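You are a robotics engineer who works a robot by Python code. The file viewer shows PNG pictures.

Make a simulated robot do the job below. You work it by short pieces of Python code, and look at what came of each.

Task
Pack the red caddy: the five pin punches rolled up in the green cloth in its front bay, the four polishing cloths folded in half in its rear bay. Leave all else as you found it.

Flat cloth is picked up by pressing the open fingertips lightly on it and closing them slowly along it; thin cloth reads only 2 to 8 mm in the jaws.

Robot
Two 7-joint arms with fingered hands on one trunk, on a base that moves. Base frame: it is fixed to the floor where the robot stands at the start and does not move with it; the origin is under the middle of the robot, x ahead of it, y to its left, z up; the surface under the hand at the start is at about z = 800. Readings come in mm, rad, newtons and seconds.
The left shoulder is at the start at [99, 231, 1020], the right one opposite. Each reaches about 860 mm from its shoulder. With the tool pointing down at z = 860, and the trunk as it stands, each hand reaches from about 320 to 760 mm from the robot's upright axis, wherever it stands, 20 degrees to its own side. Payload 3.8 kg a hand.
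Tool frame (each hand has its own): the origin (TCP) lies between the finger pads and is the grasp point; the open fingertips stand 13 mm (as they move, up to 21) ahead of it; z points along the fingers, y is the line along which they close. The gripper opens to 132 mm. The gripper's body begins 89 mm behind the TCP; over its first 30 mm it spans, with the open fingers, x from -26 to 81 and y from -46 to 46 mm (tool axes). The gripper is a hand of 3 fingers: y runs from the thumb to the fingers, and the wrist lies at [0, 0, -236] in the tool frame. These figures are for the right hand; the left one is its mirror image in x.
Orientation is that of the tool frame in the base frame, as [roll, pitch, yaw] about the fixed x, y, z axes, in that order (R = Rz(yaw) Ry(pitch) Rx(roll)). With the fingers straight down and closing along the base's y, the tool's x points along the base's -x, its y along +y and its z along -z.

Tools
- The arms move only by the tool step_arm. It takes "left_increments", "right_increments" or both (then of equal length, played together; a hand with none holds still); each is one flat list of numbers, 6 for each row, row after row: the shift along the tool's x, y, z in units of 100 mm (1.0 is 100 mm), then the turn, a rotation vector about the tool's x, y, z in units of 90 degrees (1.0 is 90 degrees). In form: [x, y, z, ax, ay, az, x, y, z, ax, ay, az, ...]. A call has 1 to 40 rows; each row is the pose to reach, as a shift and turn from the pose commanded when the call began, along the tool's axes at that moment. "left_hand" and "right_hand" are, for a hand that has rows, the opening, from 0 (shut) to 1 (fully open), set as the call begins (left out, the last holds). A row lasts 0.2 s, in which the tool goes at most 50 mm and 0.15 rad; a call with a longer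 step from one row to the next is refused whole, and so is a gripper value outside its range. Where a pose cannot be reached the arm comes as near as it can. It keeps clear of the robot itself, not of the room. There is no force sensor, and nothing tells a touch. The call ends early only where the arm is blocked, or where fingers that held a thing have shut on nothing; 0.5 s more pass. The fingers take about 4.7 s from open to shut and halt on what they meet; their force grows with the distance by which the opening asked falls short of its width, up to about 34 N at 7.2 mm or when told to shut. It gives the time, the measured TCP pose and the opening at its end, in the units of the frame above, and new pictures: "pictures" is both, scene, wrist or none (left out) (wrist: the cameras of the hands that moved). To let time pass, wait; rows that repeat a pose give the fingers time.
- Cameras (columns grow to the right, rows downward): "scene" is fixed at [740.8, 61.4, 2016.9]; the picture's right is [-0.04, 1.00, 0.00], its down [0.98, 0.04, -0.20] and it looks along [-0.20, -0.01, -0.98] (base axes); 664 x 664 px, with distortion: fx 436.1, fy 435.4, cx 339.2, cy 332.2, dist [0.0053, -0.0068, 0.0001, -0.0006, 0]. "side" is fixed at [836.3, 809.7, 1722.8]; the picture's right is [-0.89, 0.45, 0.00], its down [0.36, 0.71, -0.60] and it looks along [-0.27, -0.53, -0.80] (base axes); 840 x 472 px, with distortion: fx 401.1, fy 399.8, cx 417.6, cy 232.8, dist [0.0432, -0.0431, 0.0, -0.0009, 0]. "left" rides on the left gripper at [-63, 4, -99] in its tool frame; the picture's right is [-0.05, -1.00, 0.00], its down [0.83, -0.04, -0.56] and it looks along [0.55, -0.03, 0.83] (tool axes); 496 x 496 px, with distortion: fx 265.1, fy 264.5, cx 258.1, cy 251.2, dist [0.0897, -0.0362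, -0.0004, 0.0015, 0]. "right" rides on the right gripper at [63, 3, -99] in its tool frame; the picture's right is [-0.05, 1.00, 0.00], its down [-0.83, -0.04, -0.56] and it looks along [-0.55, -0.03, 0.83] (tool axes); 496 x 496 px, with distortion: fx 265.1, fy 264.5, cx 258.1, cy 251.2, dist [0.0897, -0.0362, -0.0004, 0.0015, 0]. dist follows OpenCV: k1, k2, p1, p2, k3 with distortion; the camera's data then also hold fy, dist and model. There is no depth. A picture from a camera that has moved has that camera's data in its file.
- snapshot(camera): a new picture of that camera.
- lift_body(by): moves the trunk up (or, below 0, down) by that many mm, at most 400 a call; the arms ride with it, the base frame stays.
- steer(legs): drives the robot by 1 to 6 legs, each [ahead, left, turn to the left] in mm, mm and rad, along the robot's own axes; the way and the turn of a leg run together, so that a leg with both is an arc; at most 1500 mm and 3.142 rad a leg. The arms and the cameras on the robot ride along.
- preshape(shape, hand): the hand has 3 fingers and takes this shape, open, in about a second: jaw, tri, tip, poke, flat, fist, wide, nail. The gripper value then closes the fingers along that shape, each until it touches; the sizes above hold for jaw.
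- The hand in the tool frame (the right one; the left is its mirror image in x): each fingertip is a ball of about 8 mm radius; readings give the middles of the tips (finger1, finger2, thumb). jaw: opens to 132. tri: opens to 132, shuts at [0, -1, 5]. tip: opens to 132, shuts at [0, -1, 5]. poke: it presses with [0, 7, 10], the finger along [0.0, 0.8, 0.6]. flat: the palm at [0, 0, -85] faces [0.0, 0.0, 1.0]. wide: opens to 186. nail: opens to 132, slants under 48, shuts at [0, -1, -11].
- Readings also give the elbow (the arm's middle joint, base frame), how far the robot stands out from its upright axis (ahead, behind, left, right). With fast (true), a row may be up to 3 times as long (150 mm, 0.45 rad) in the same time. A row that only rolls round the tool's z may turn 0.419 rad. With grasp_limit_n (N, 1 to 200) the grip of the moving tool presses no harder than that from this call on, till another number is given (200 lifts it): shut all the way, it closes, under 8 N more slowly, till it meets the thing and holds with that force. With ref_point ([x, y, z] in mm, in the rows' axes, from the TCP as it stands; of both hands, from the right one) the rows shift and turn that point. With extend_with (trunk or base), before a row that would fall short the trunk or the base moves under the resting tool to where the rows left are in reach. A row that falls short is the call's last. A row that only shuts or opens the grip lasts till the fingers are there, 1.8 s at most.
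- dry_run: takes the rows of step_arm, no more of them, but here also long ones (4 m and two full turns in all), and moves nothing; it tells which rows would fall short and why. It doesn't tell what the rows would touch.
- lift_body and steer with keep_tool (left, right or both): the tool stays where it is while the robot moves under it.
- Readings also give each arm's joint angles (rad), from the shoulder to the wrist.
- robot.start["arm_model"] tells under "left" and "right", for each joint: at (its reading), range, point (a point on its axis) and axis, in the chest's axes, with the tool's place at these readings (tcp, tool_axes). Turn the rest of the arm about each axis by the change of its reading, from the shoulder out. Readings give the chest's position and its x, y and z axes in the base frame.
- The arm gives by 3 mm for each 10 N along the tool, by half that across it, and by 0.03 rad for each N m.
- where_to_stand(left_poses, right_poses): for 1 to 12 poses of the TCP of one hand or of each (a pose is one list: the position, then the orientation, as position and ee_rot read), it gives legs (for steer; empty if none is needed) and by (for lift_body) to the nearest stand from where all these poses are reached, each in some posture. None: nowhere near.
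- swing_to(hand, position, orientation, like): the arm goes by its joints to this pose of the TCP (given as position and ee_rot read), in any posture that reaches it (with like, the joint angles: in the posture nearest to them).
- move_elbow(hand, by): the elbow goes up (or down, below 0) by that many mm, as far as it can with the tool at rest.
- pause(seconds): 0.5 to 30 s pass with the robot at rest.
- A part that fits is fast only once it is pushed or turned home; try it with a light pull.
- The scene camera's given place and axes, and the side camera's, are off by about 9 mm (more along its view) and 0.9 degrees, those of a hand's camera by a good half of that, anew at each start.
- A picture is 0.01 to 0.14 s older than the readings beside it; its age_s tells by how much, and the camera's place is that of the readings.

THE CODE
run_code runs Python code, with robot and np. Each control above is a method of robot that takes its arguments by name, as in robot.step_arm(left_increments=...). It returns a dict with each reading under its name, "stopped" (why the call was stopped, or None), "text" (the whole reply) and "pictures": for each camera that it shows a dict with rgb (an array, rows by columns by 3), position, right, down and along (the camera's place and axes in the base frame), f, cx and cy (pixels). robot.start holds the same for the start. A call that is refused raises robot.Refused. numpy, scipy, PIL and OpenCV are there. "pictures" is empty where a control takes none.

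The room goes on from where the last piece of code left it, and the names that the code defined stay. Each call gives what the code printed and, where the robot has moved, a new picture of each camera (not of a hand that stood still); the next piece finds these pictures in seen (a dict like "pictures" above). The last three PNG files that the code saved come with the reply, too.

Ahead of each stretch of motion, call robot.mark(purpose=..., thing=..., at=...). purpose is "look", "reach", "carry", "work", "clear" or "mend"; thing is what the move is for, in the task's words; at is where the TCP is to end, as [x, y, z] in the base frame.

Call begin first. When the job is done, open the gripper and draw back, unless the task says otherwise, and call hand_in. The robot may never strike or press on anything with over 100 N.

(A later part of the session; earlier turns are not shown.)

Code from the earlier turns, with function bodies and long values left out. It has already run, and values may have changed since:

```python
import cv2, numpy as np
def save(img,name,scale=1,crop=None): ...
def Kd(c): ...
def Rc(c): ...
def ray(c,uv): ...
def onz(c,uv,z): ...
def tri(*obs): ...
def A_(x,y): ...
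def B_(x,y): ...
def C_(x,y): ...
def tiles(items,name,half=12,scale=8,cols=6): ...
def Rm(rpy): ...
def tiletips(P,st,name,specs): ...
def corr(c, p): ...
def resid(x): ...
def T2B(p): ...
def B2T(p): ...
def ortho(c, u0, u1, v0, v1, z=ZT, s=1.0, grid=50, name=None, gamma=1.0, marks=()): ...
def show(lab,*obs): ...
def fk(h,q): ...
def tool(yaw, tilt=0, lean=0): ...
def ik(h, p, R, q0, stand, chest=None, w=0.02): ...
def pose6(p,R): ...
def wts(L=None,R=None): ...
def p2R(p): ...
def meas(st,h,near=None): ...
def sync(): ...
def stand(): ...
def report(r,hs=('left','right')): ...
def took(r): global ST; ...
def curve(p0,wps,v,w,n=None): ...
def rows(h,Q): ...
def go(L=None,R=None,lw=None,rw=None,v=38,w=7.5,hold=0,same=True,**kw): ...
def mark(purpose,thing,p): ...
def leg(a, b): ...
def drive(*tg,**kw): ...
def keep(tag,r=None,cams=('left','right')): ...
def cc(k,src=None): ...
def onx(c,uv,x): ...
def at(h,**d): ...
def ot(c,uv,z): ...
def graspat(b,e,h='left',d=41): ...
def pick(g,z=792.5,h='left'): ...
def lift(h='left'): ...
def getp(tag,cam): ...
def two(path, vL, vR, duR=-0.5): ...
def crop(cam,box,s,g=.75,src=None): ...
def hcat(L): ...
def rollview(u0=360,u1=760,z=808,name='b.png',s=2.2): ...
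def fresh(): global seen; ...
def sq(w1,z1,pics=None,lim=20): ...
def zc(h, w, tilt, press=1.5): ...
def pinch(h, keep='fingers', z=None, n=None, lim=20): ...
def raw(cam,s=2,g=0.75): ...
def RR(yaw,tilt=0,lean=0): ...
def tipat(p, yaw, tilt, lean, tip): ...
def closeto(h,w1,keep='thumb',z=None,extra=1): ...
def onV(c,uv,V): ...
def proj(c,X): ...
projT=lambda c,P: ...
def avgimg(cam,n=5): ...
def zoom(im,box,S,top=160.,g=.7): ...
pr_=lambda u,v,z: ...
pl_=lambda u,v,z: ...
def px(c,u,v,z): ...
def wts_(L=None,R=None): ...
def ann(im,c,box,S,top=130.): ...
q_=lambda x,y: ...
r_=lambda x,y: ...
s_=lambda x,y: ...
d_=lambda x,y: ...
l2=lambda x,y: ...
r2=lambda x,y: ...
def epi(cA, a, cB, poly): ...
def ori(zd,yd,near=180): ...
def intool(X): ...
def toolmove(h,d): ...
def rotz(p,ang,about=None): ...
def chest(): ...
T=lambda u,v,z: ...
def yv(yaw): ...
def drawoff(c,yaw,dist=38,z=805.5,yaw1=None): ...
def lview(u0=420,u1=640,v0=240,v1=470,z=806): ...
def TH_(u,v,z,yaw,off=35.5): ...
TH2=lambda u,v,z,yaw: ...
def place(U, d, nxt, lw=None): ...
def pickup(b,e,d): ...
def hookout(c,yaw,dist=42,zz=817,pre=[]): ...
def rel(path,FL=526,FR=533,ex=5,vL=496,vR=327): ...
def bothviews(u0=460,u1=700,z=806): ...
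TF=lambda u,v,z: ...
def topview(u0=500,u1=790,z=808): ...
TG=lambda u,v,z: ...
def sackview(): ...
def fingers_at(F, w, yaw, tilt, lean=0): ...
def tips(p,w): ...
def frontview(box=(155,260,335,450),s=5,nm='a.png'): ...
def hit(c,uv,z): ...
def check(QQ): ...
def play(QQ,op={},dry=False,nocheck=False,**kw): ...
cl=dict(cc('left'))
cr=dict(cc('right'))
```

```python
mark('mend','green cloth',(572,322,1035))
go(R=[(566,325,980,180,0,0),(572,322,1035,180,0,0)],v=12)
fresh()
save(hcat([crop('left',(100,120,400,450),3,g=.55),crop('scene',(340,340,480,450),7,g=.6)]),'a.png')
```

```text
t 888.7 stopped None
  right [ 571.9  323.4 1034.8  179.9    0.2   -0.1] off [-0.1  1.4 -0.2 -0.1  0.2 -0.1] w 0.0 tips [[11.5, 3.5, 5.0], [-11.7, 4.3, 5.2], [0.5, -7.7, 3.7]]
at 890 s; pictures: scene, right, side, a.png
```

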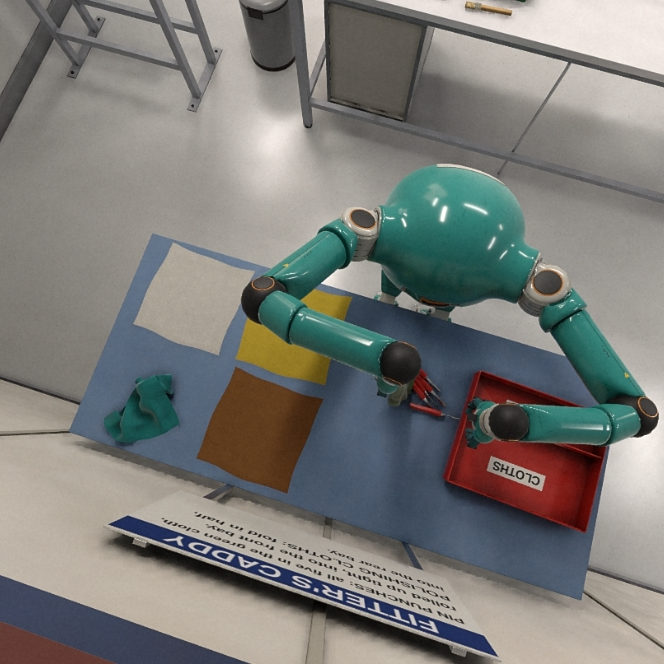

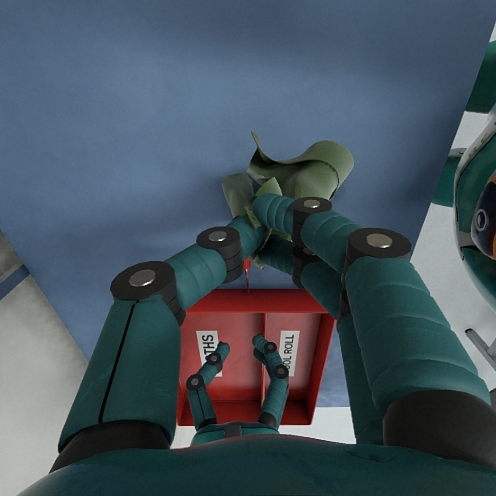

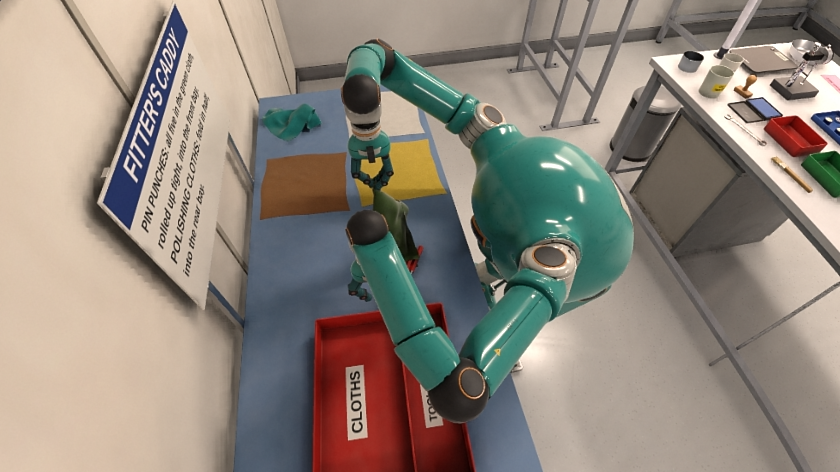

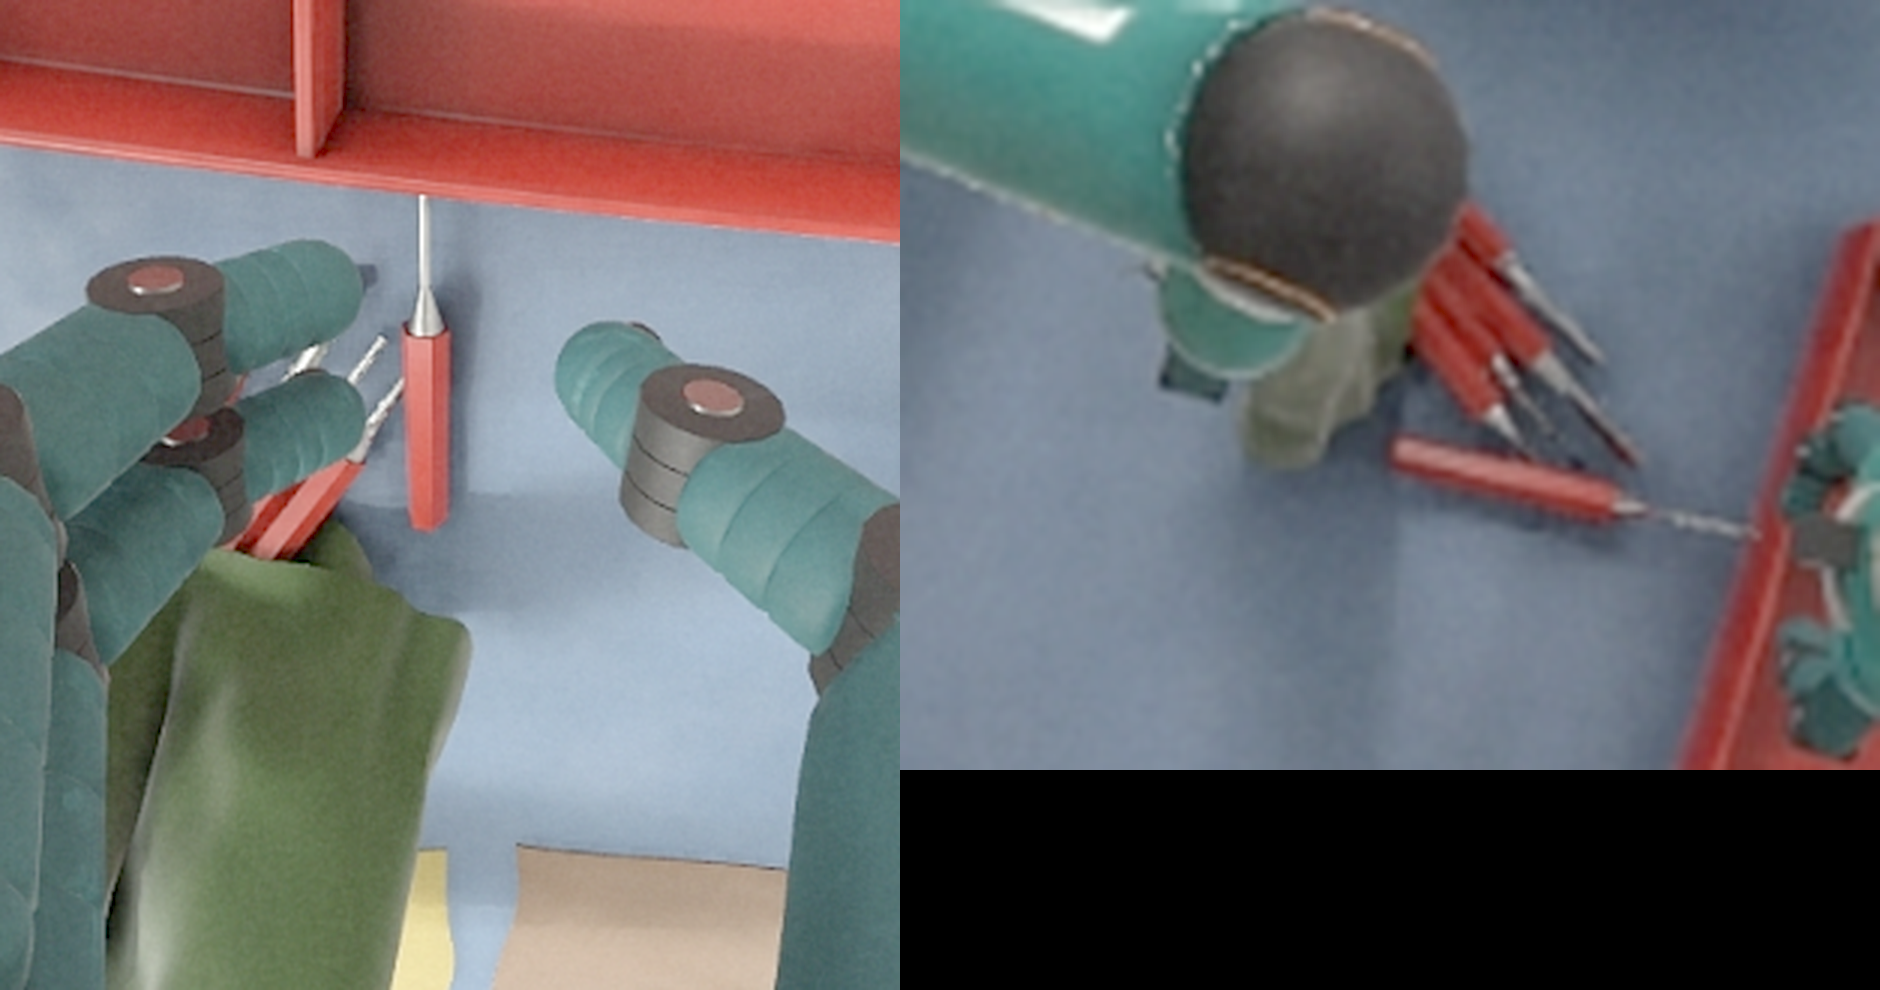

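```python
R=[(585,295,1075,180,-3,0),(640,270,1115,180,-10,0),(720,260,1118,180,-15,0)]
L=[(680,520,900,180,0,-10)]
mark('mend','green cloth',R[-1])
go(R=R,L=L,v=16)
fresh()
save(hcat([crop('left',(60,160,440,496),2.6,g=.55),crop('side',(300,130,450,300),5.1,g=.6)]),'a.png')
```

```text
t 893.7 stopped None
  left [680.  520.6 899.7 179.9   0.1 -10.1] off [-0.   0.6 -0.3 -0.1  0.1 -0.1] w 29.8 tips [[-11.3, 22.4, 3.8], [11.3, 23.0, 5.2], [-0.6, -24.1, 3.6]]
  right [ 720.2  262.3 1116.6  180.2  -15.    -0.1] off [ 0.2  2.3 -1.4  0.2  0.  -0.1] w 0.0 tips [[11.5, 3.5, 5.0], [-11.7, 4.3, 5.2], [0.5, -7.7, 3.7]]
at 895 s; pictures: scene, right, left, side, a.png
```

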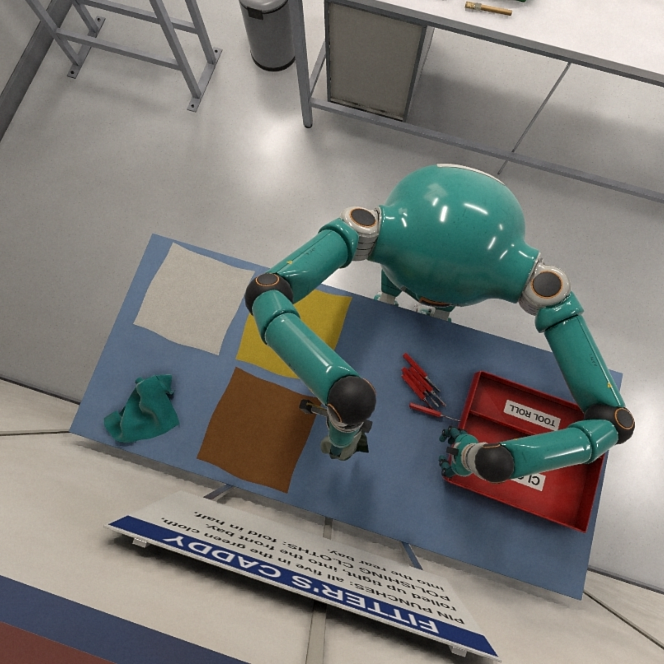

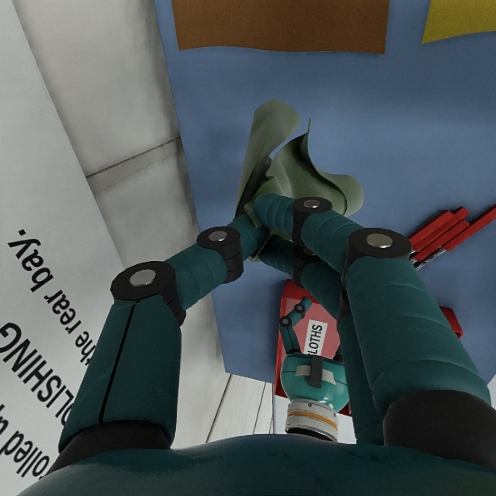

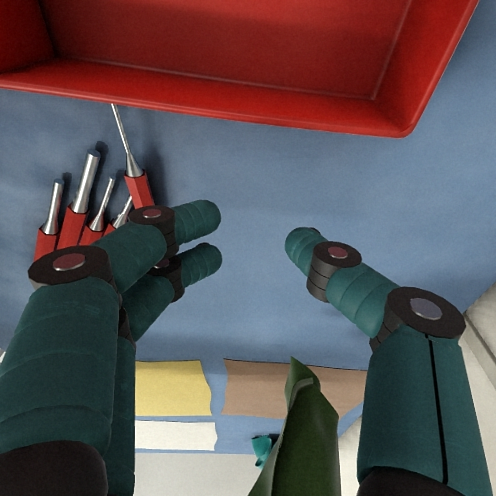

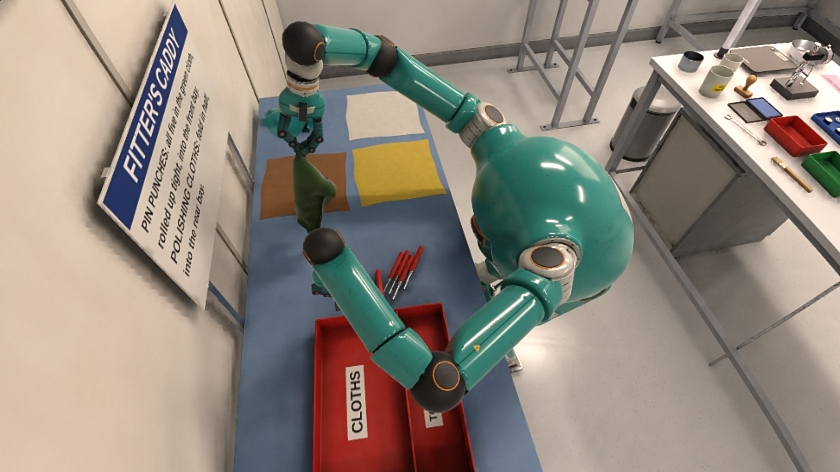

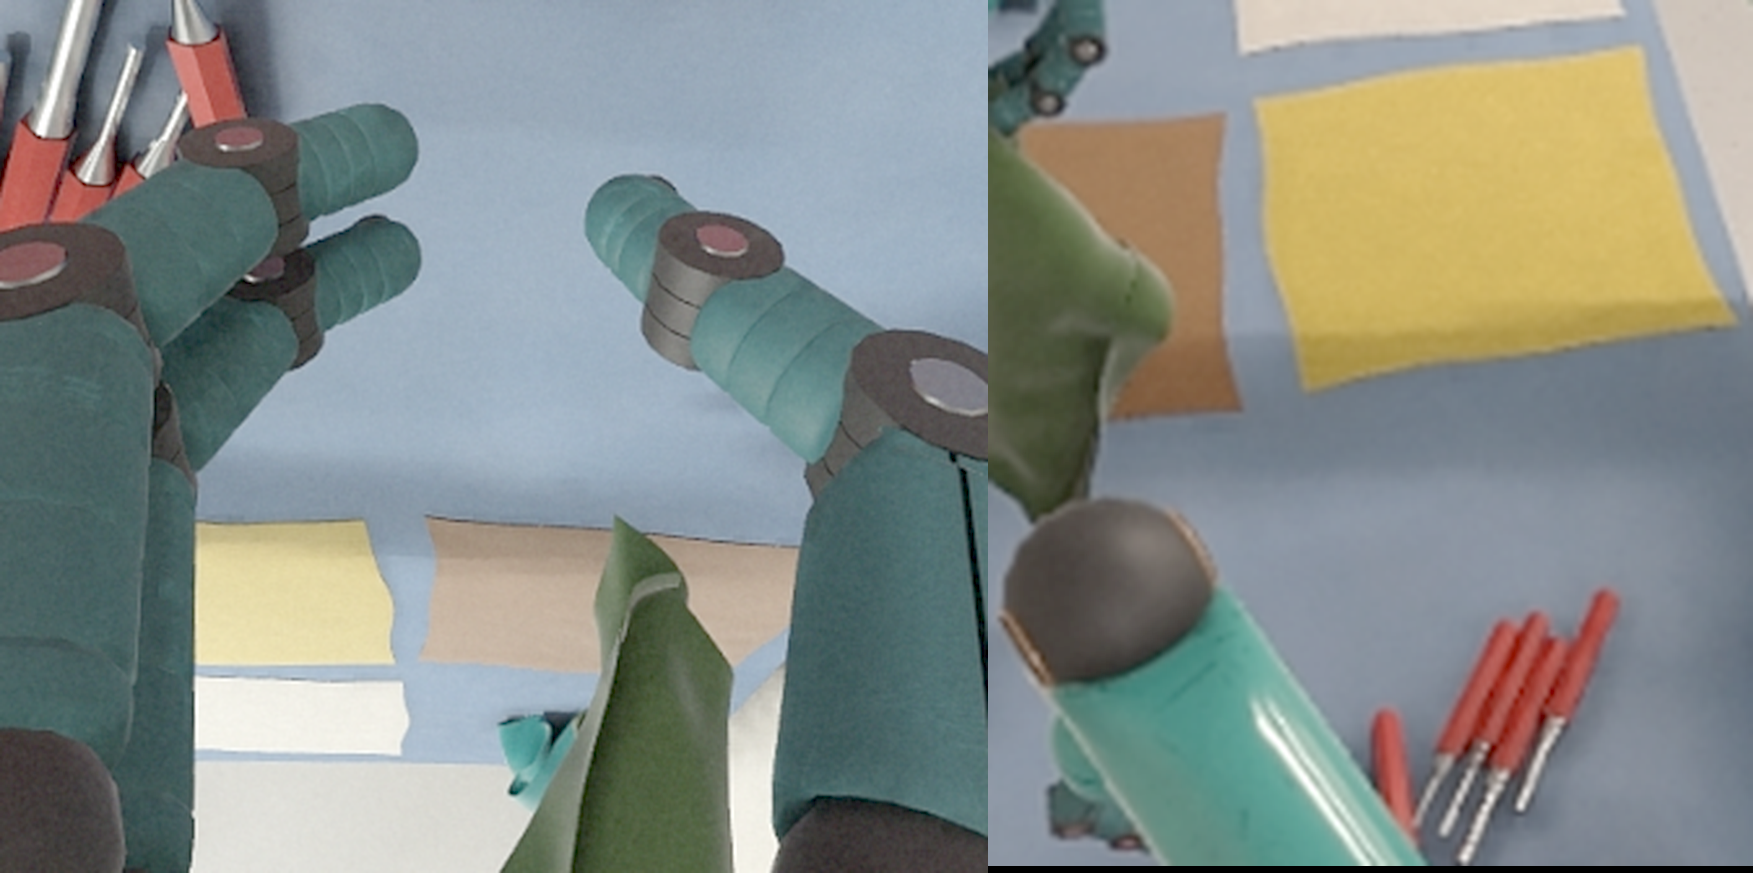

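```python
cl=cc('left'); cam=B2T(cl['position'])
for uv in [(60+615/2.6,160+517/2.6),(60+682/2.6,160+580/2.6),(60+733/2.6,160+675/2.6)]:
    P=ot(cl,uv,800); d=P-cam
    print([tuple(np.round(cam+d*(v-cam[1])/d[1]).astype(int)) for v in (240,262,285)])
save(hcat([crop('left',(230,340,360,496),6,g=.5),crop('right',(200,80,380,280),4.6,g=.55)]),'a.png')
```

```text
[(np.int64(748), np.int64(240), np.int64(820)), (np.int64(744), np.int64(262), np.int64(830)), (np.int64(740), np.int64(285), np.int64(841))]
[(np.int64(778), np.int64(240), np.int64(850)), (np.int64(772), np.int64(262), np.int64(858)), (np.int64(766), np.int64(285), np.int64(867))]
[(np.int64(794), np.int64(240), np.int64(889)), (np.int64(787), np.int64(262), np.int64(895)), (np.int64(780), np.int64(285), np.int64(901))]
at 895 s; pictures: a.png
```

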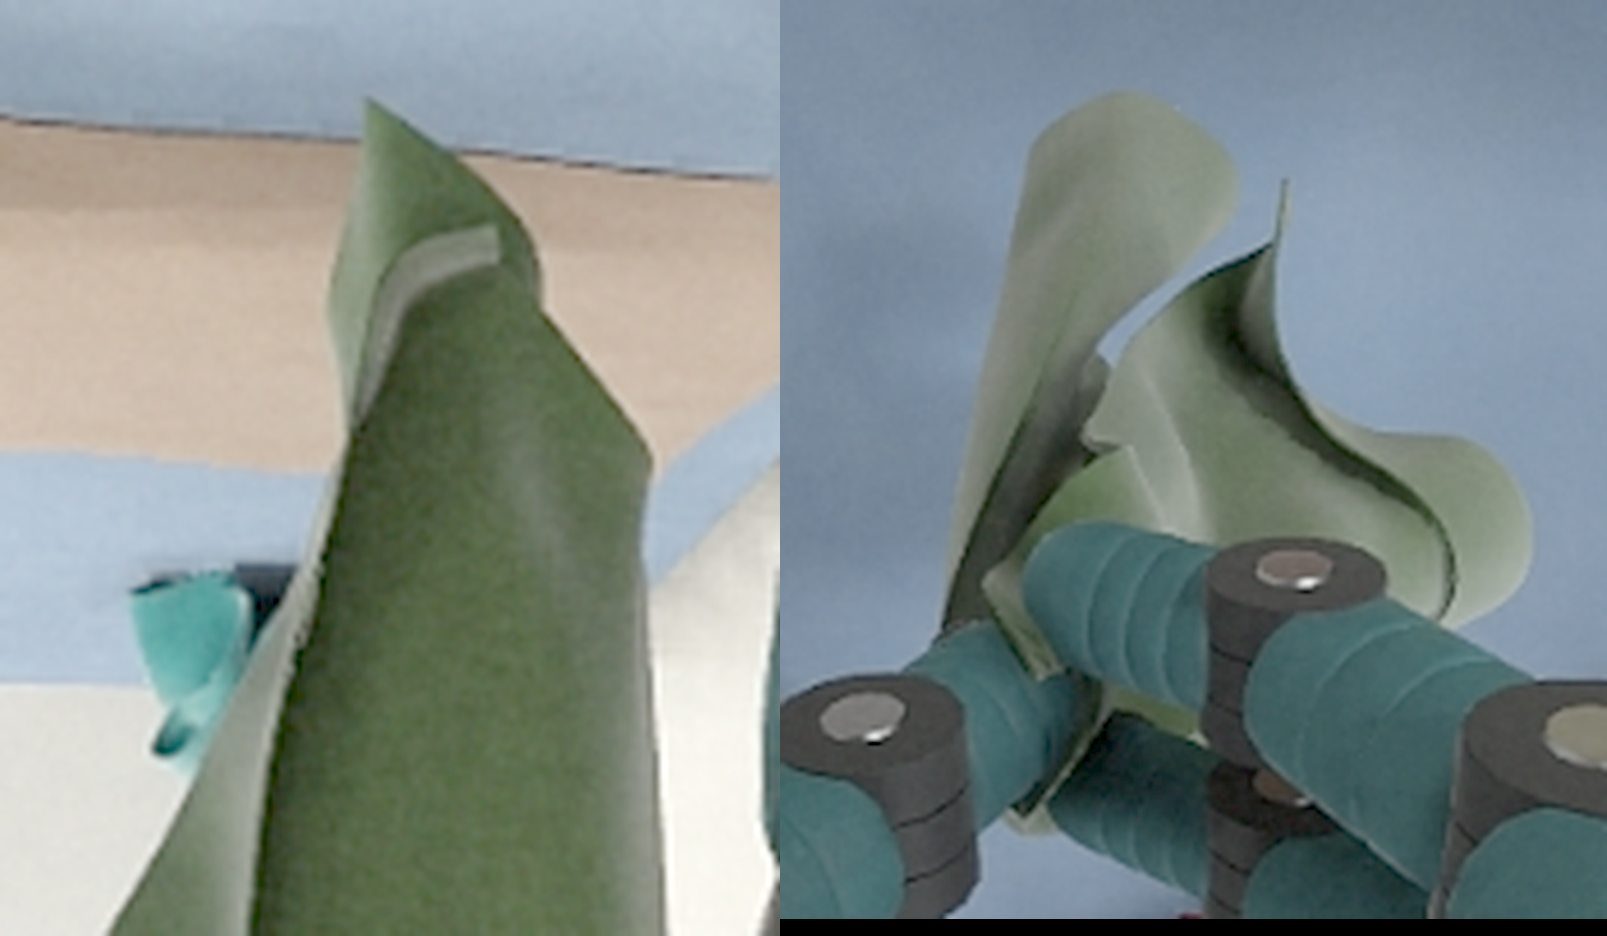

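```python
R=[(725,385,1112,180,-15,0),(725,380,1085,180,-13,0),(725,320,1025,180,-10,0),(725,245,965,180,-8,0)]
L=[(700,530,905,180,0,-8),(715,520,905,180,0,-5),(725,480,900,180,0,0),(735,440,895,180,0,0)]
mark('mend','green cloth',R[-1])
go(R=R,L=L,v=20)
fresh()
save(hcat([crop('left',(60,60,440,460),2.3,g=.55),ortho(cc('left'),640,850,240,470,z=802,s=4.2,grid=10,gamma=.55)]),'a.png')
```

```text
t 899.6 stopped None
  left [734.9 440.2 895.2 180.1   0.3  -0.2] off [-0.1  0.2  0.2  0.1  0.3 -0.2] w 29.8 tips [[-11.3, 22.4, 3.8], [11.3, 23.0, 5.2], [-0.6, -24.1, 3.6]]
  right [725.3 246.7 963.9 180.1  -7.8  -0.2] off [ 0.3  1.7 -1.1  0.1  0.2 -0.2] w 0.0 tips [[11.5, 3.5, 5.0], [-11.7, 4.3, 5.2], [0.5, -7.7, 3.7]]
at 900 s; pictures: scene, right, left, side, a.png
```

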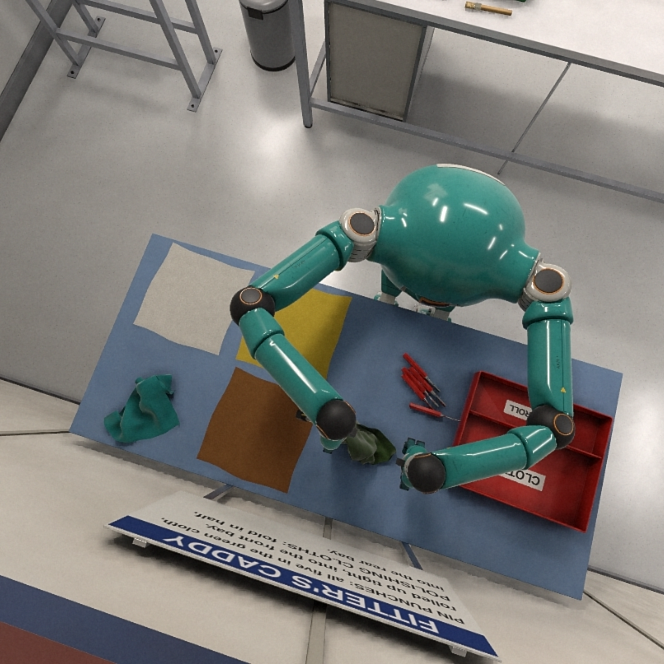

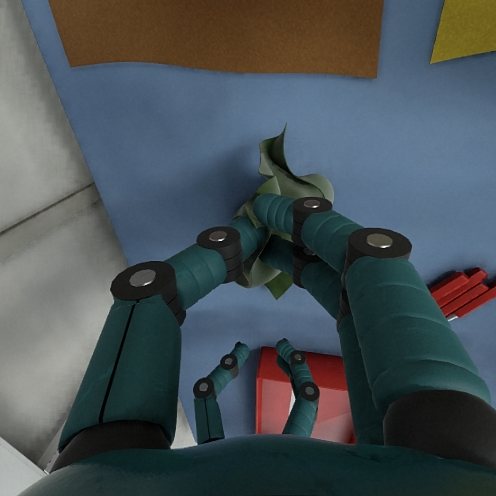

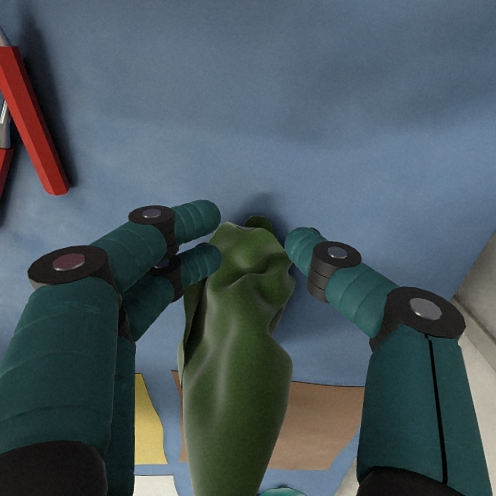

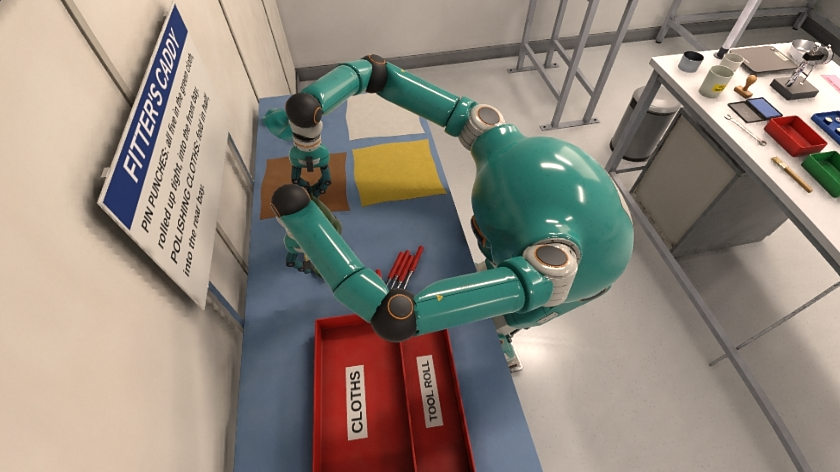

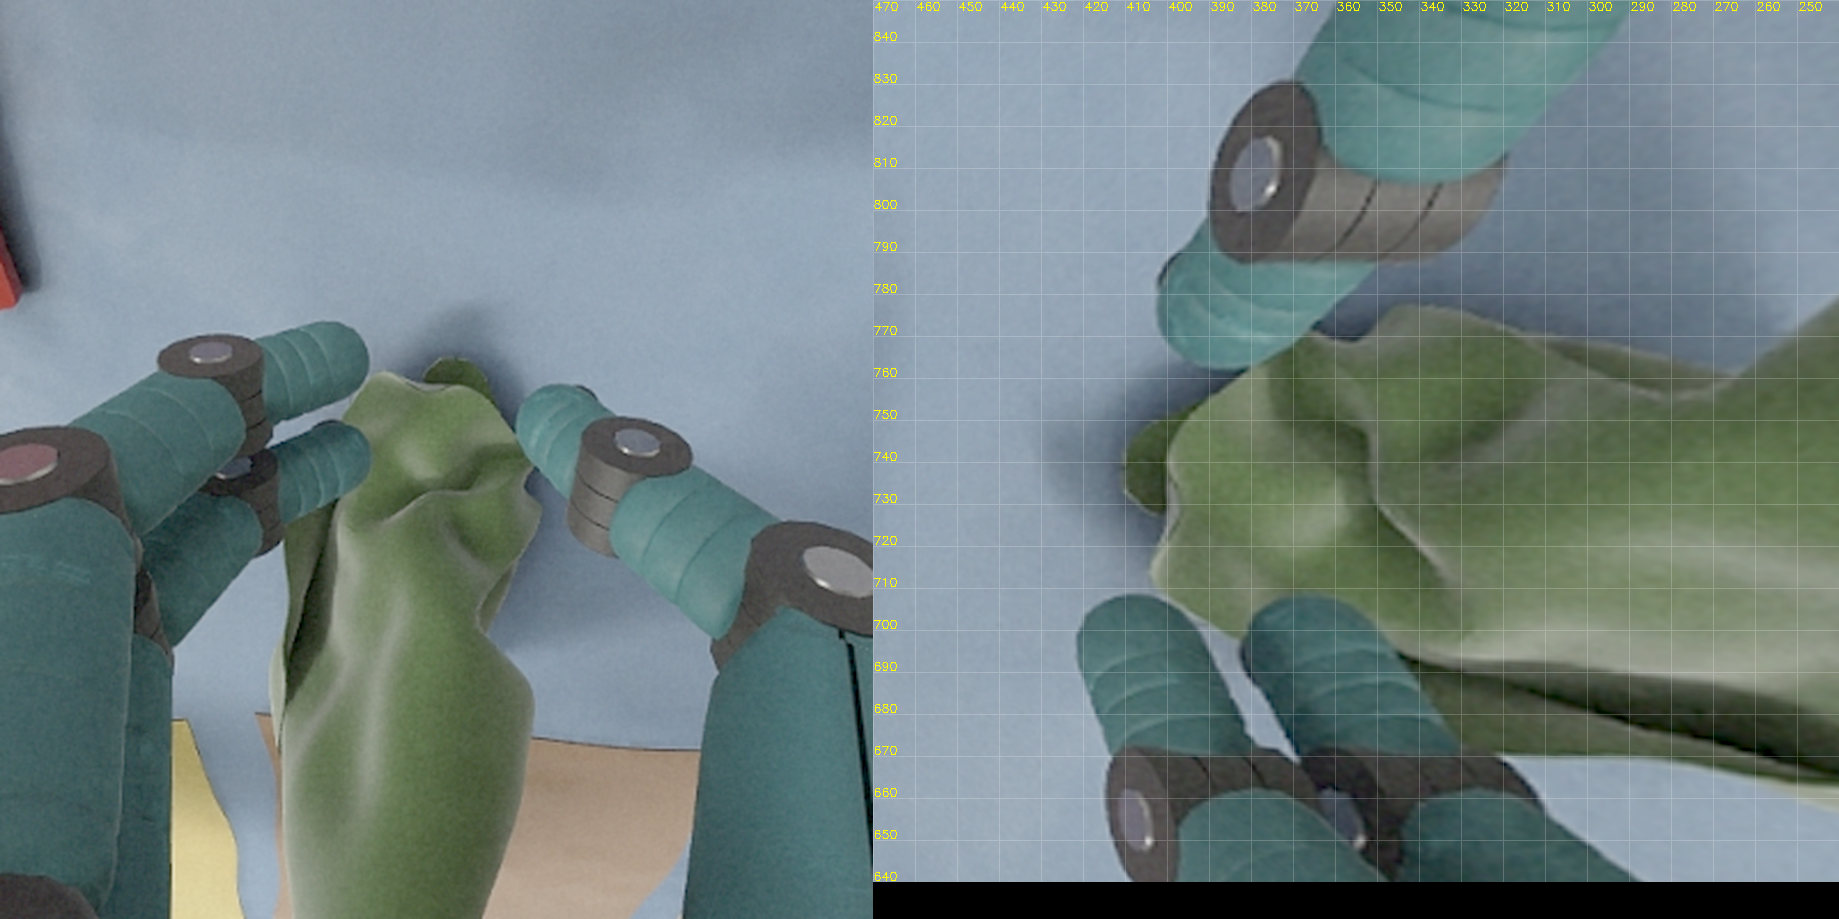

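```python
R=[(770,285,1050,180,-12,0),(845,335,1098,180,-16,0),(850,338,1084,180,-16,0),(810,318,1078,180,-15,0),(745,285,1050,180,-12,0),(655,240,1000,180,-6,0)]
L=[(745,490,895,180,0,0),(770,500,895,180,0,0),(780,500,895,180,0,0),(790,490,895,180,0,0),(795,450,890,180,0,0),(800,400,885,180,0,0)]
mark('mend','green cloth',R[-1])
go(R=R,L=L,v=22)
fresh()
save(hcat([crop('left',(60,60,440,460),2.3,g=.55),ortho(cc('left'),660,870,190,420,z=802,s=4.2,grid=10,gamma=.55)]),'a.png')
```

```text
Traceback (most recent call last):
  File "code335", line 4, in <module>
    go(R=R,L=L,v=22)
    ~~^^^^^^^^^^^^^^
  File "code11", line 57, in go
    return play(QQ,{'left':lw,'right':rw},**kw)
  File "code327", line 9, in play
    if not dry and not nocheck: check(QQ)
                                ~~~~~^^^^
  File "code327", line 6, in check
    if 'every row is in reach' not in r['text']: raise RuntimeError('dry run: '+r['text'][:600])
                                                 ^^^^^^^^^^^^^^^^^^^^^^^^^^^^^^^^^^^^^^^^^^^^^^^
RuntimeError: dry run: right hand would fall short: row 10, 11 (row 10: the arm is stretched; short by 7.0 mm and 0.0 rad; another posture of the arm reaches the last pose; with extend_with the robot looks for a place from which the rows are in reach)
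left fingertips at the last pose, as now bent (base frame): [[859.0, 187.0, 880.0], [853.0, 164.0, 880.0], [902.0, 163.0, 881.0]]
right fingertips at the last pose, as now bent (base frame): [[690.0, 45.0, 994.0], [695.0, 68.0, 994.0], [703.0, 54.0, 996.0]]
at 900 s; pictures: scene, side
```

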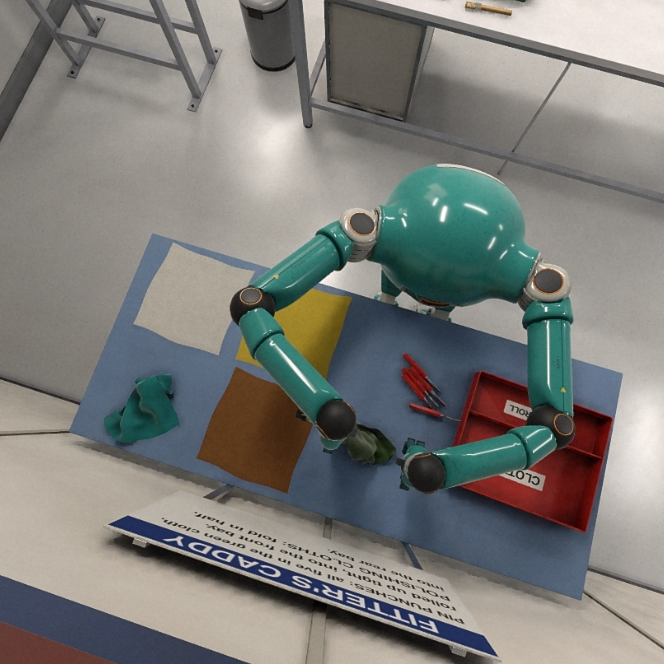

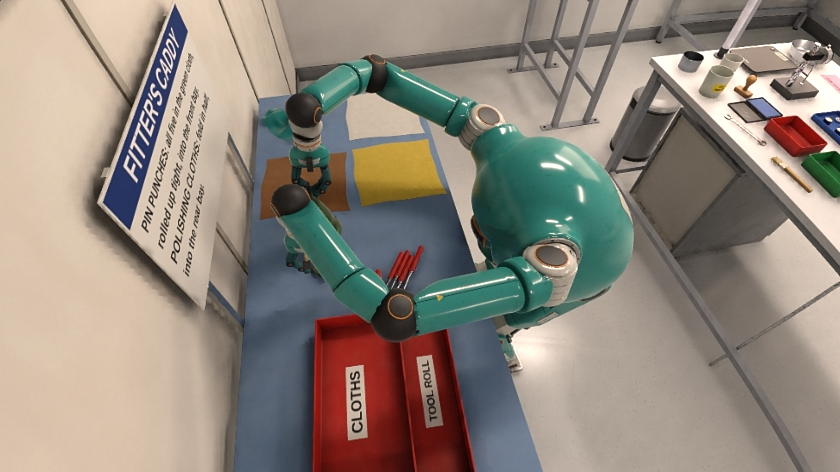

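```python
R=[(765,280,1050,180,-14,0),(820,325,1100,180,-21,0),(822,330,1098,180,-21,0),(780,310,1082,180,-18,0),(715,278,1052,180,-13,0),(625,238,1005,180,-6,0)]
L=[(745,490,895,180,0,0),(760,500,895,180,0,0),(765,500,895,180,0,0),(770,490,895,180,0,0),(772,450,890,180,0,0),(775,400,885,180,0,0)]
go(R=R,L=L,v=22)
fresh()
save(hcat([crop('left',(60,60,440,460),2.3,g=.55),ortho(cc('left'),640,850,190,420,z=802,s=4.2,grid=10,gamma=.55)]),'a.png')
```

```text
t 904.7 stopped None
  left [774.7 400.6 885.1 180.1   0.3  -0.2] off [-0.3  0.6  0.1  0.1  0.3 -0.2] w 29.8 tips [[-11.3, 22.4, 3.8], [11.3, 23.0, 5.2], [-0.6, -24.1, 3.6]]
  right [ 624.7  239.3 1004.4  180.2   -5.9    0. ] off [-0.3  1.3 -0.6  0.2  0.1  0. ] w 0.0 tips [[11.5, 3.5, 5.0], [-11.7, 4.3, 5.2], [0.5, -7.7, 3.7]]
at 905 s; pictures: scene, right, left, side, a.png
```

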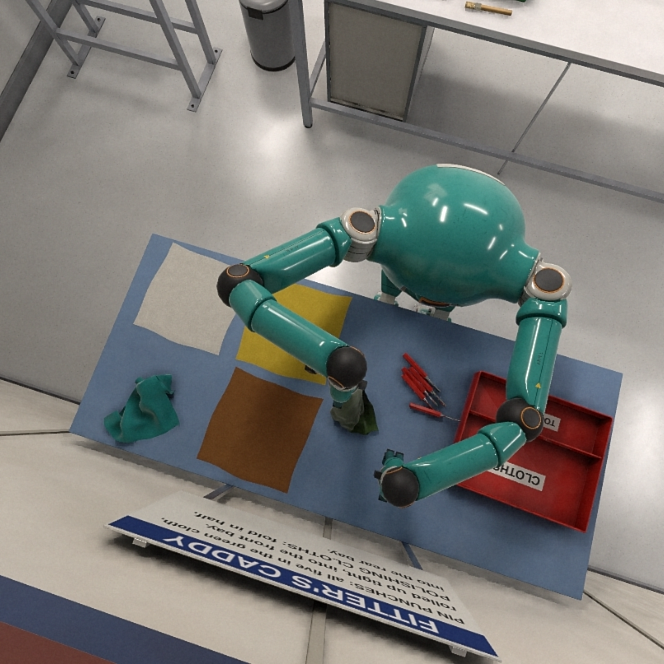

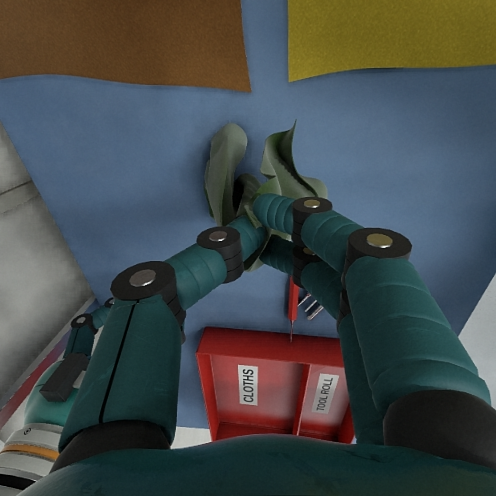

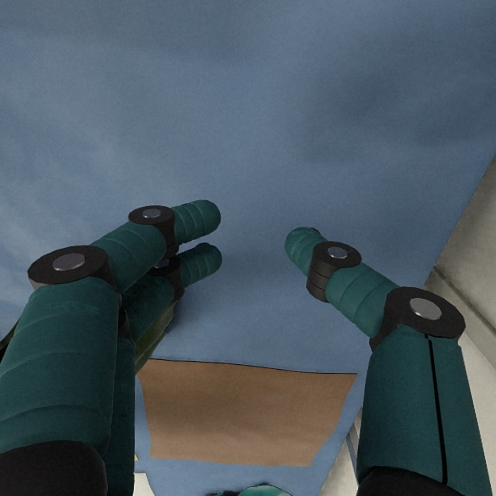

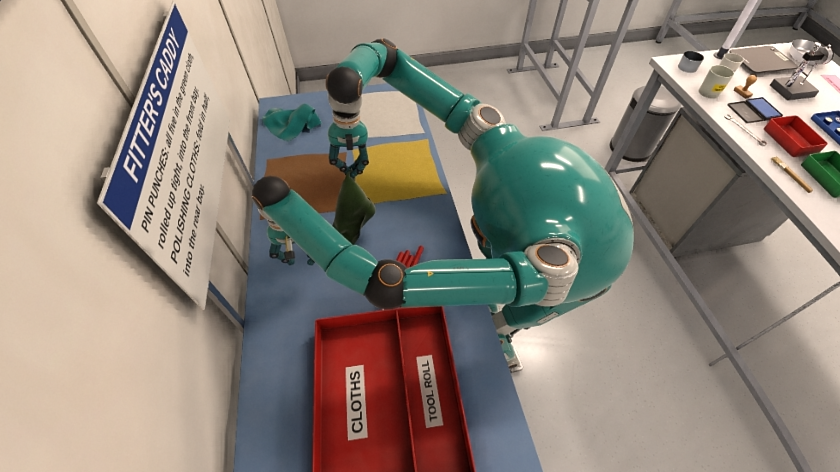

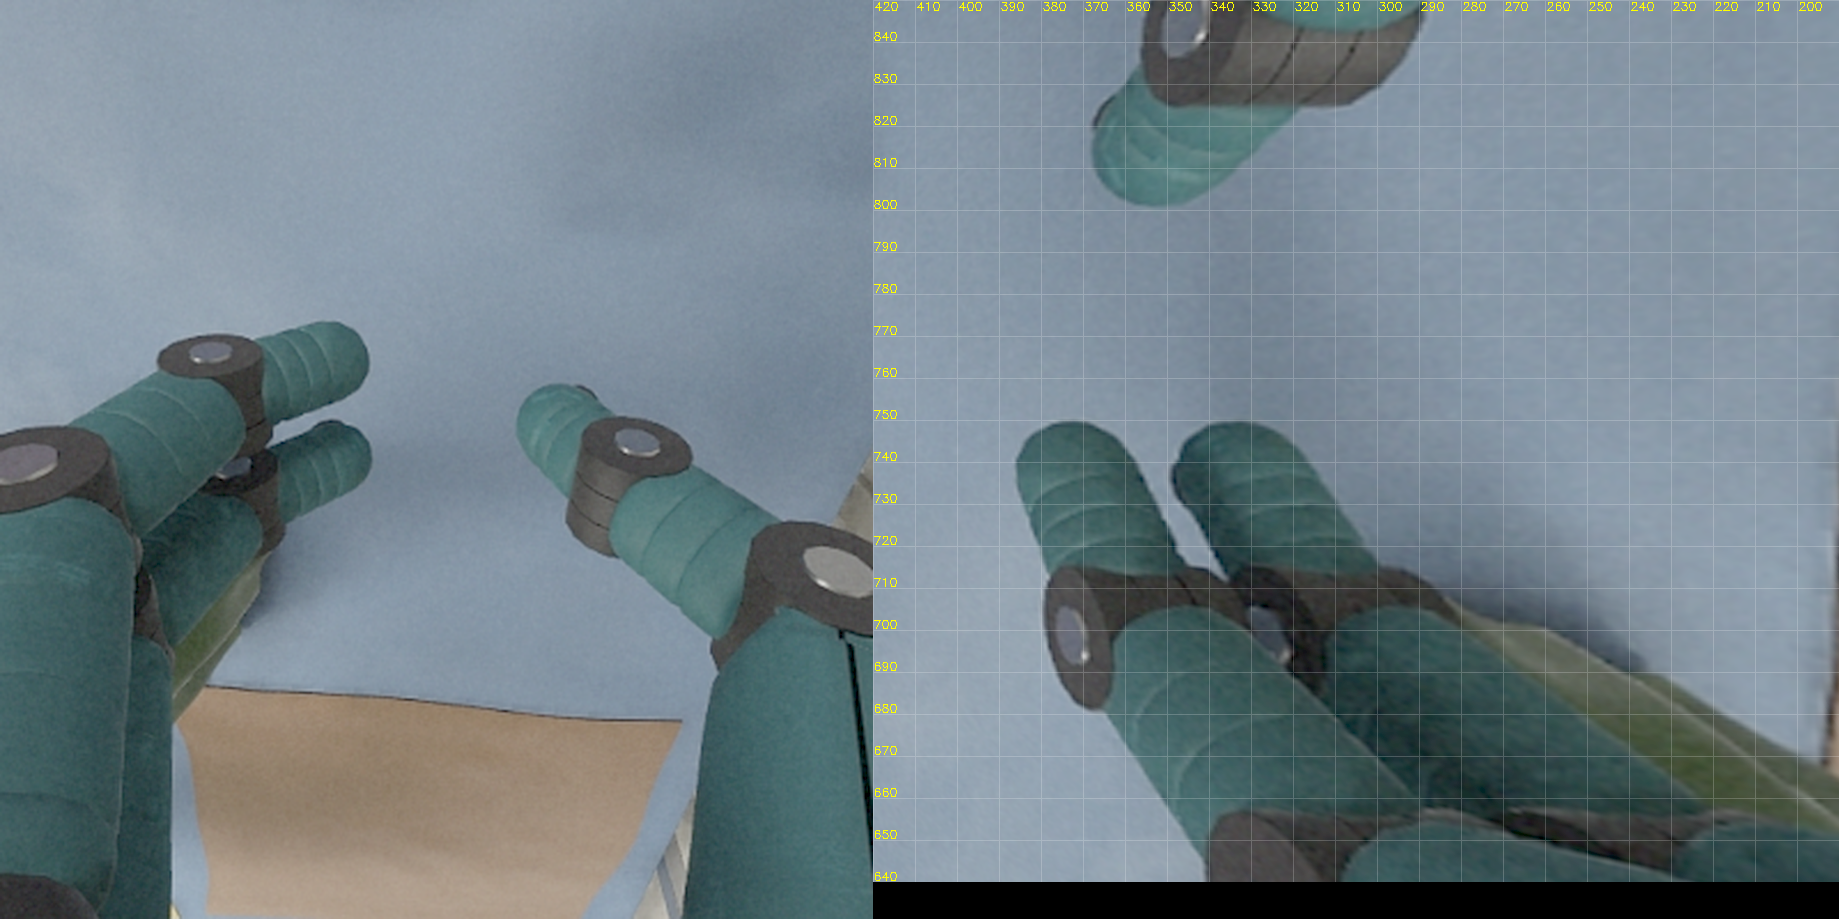

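```python
out=[]
for k in('scene','side'):
    c=dict(cc(k)); c['rgb']=avgimg(k,5).astype(np.uint8); out.append(ortho(c,600,780,200,380,z=803,s=5,grid=20,gamma=.5))
save(hcat(out),'b.png')
```

```text
at 905 s; pictures: b.png
```

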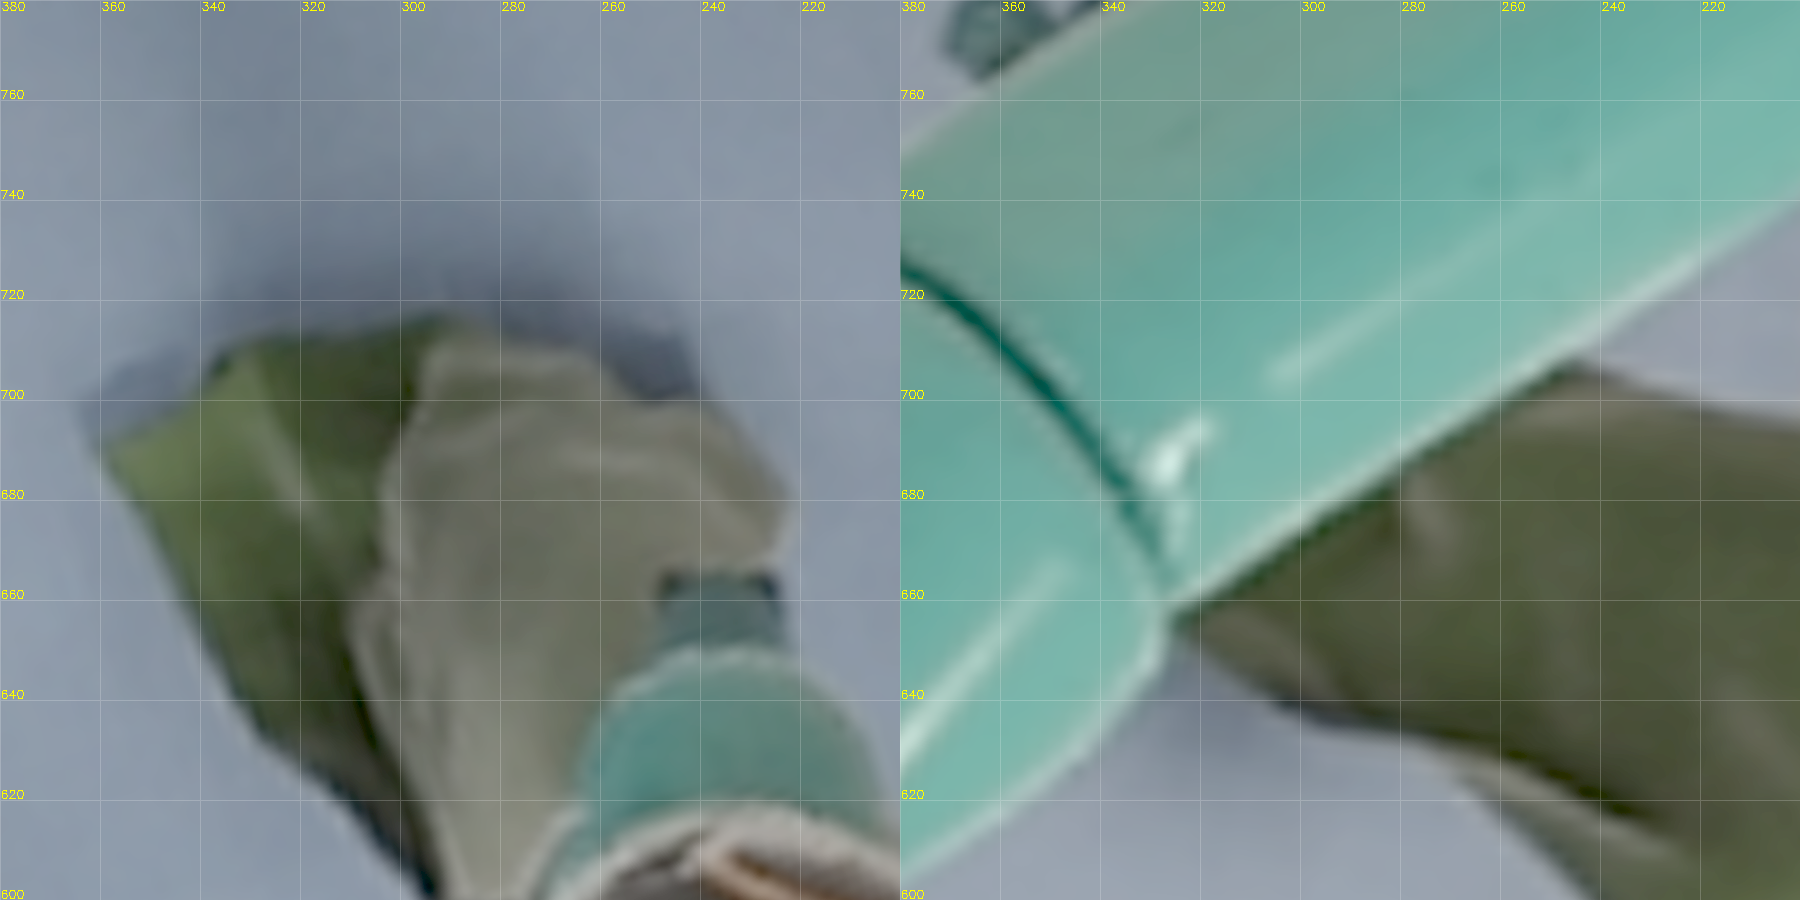

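```python
mark('mend','green cloth',(682,372,858))
go(L=[(682,372,858,180,0,0)],v=26)
fresh()
save(hcat([crop('left',(100,100,420,440),2.6,g=.55),ortho(cc('left'),610,750,280,420,z=803,s=6.4,grid=10,gamma=.55)]),'a.png')
```

```text
t 906.9 stopped None
  left [681.8 372.1 858.1 180.2   0.2  -0.2] off [-0.2  0.1  0.1  0.2  0.2 -0.2] w 29.8 tips [[-11.3, 22.4, 3.8], [11.3, 23.0, 5.2], [-0.6, -24.1, 3.6]]
at 907 s; pictures: scene, left, side, a.png
```

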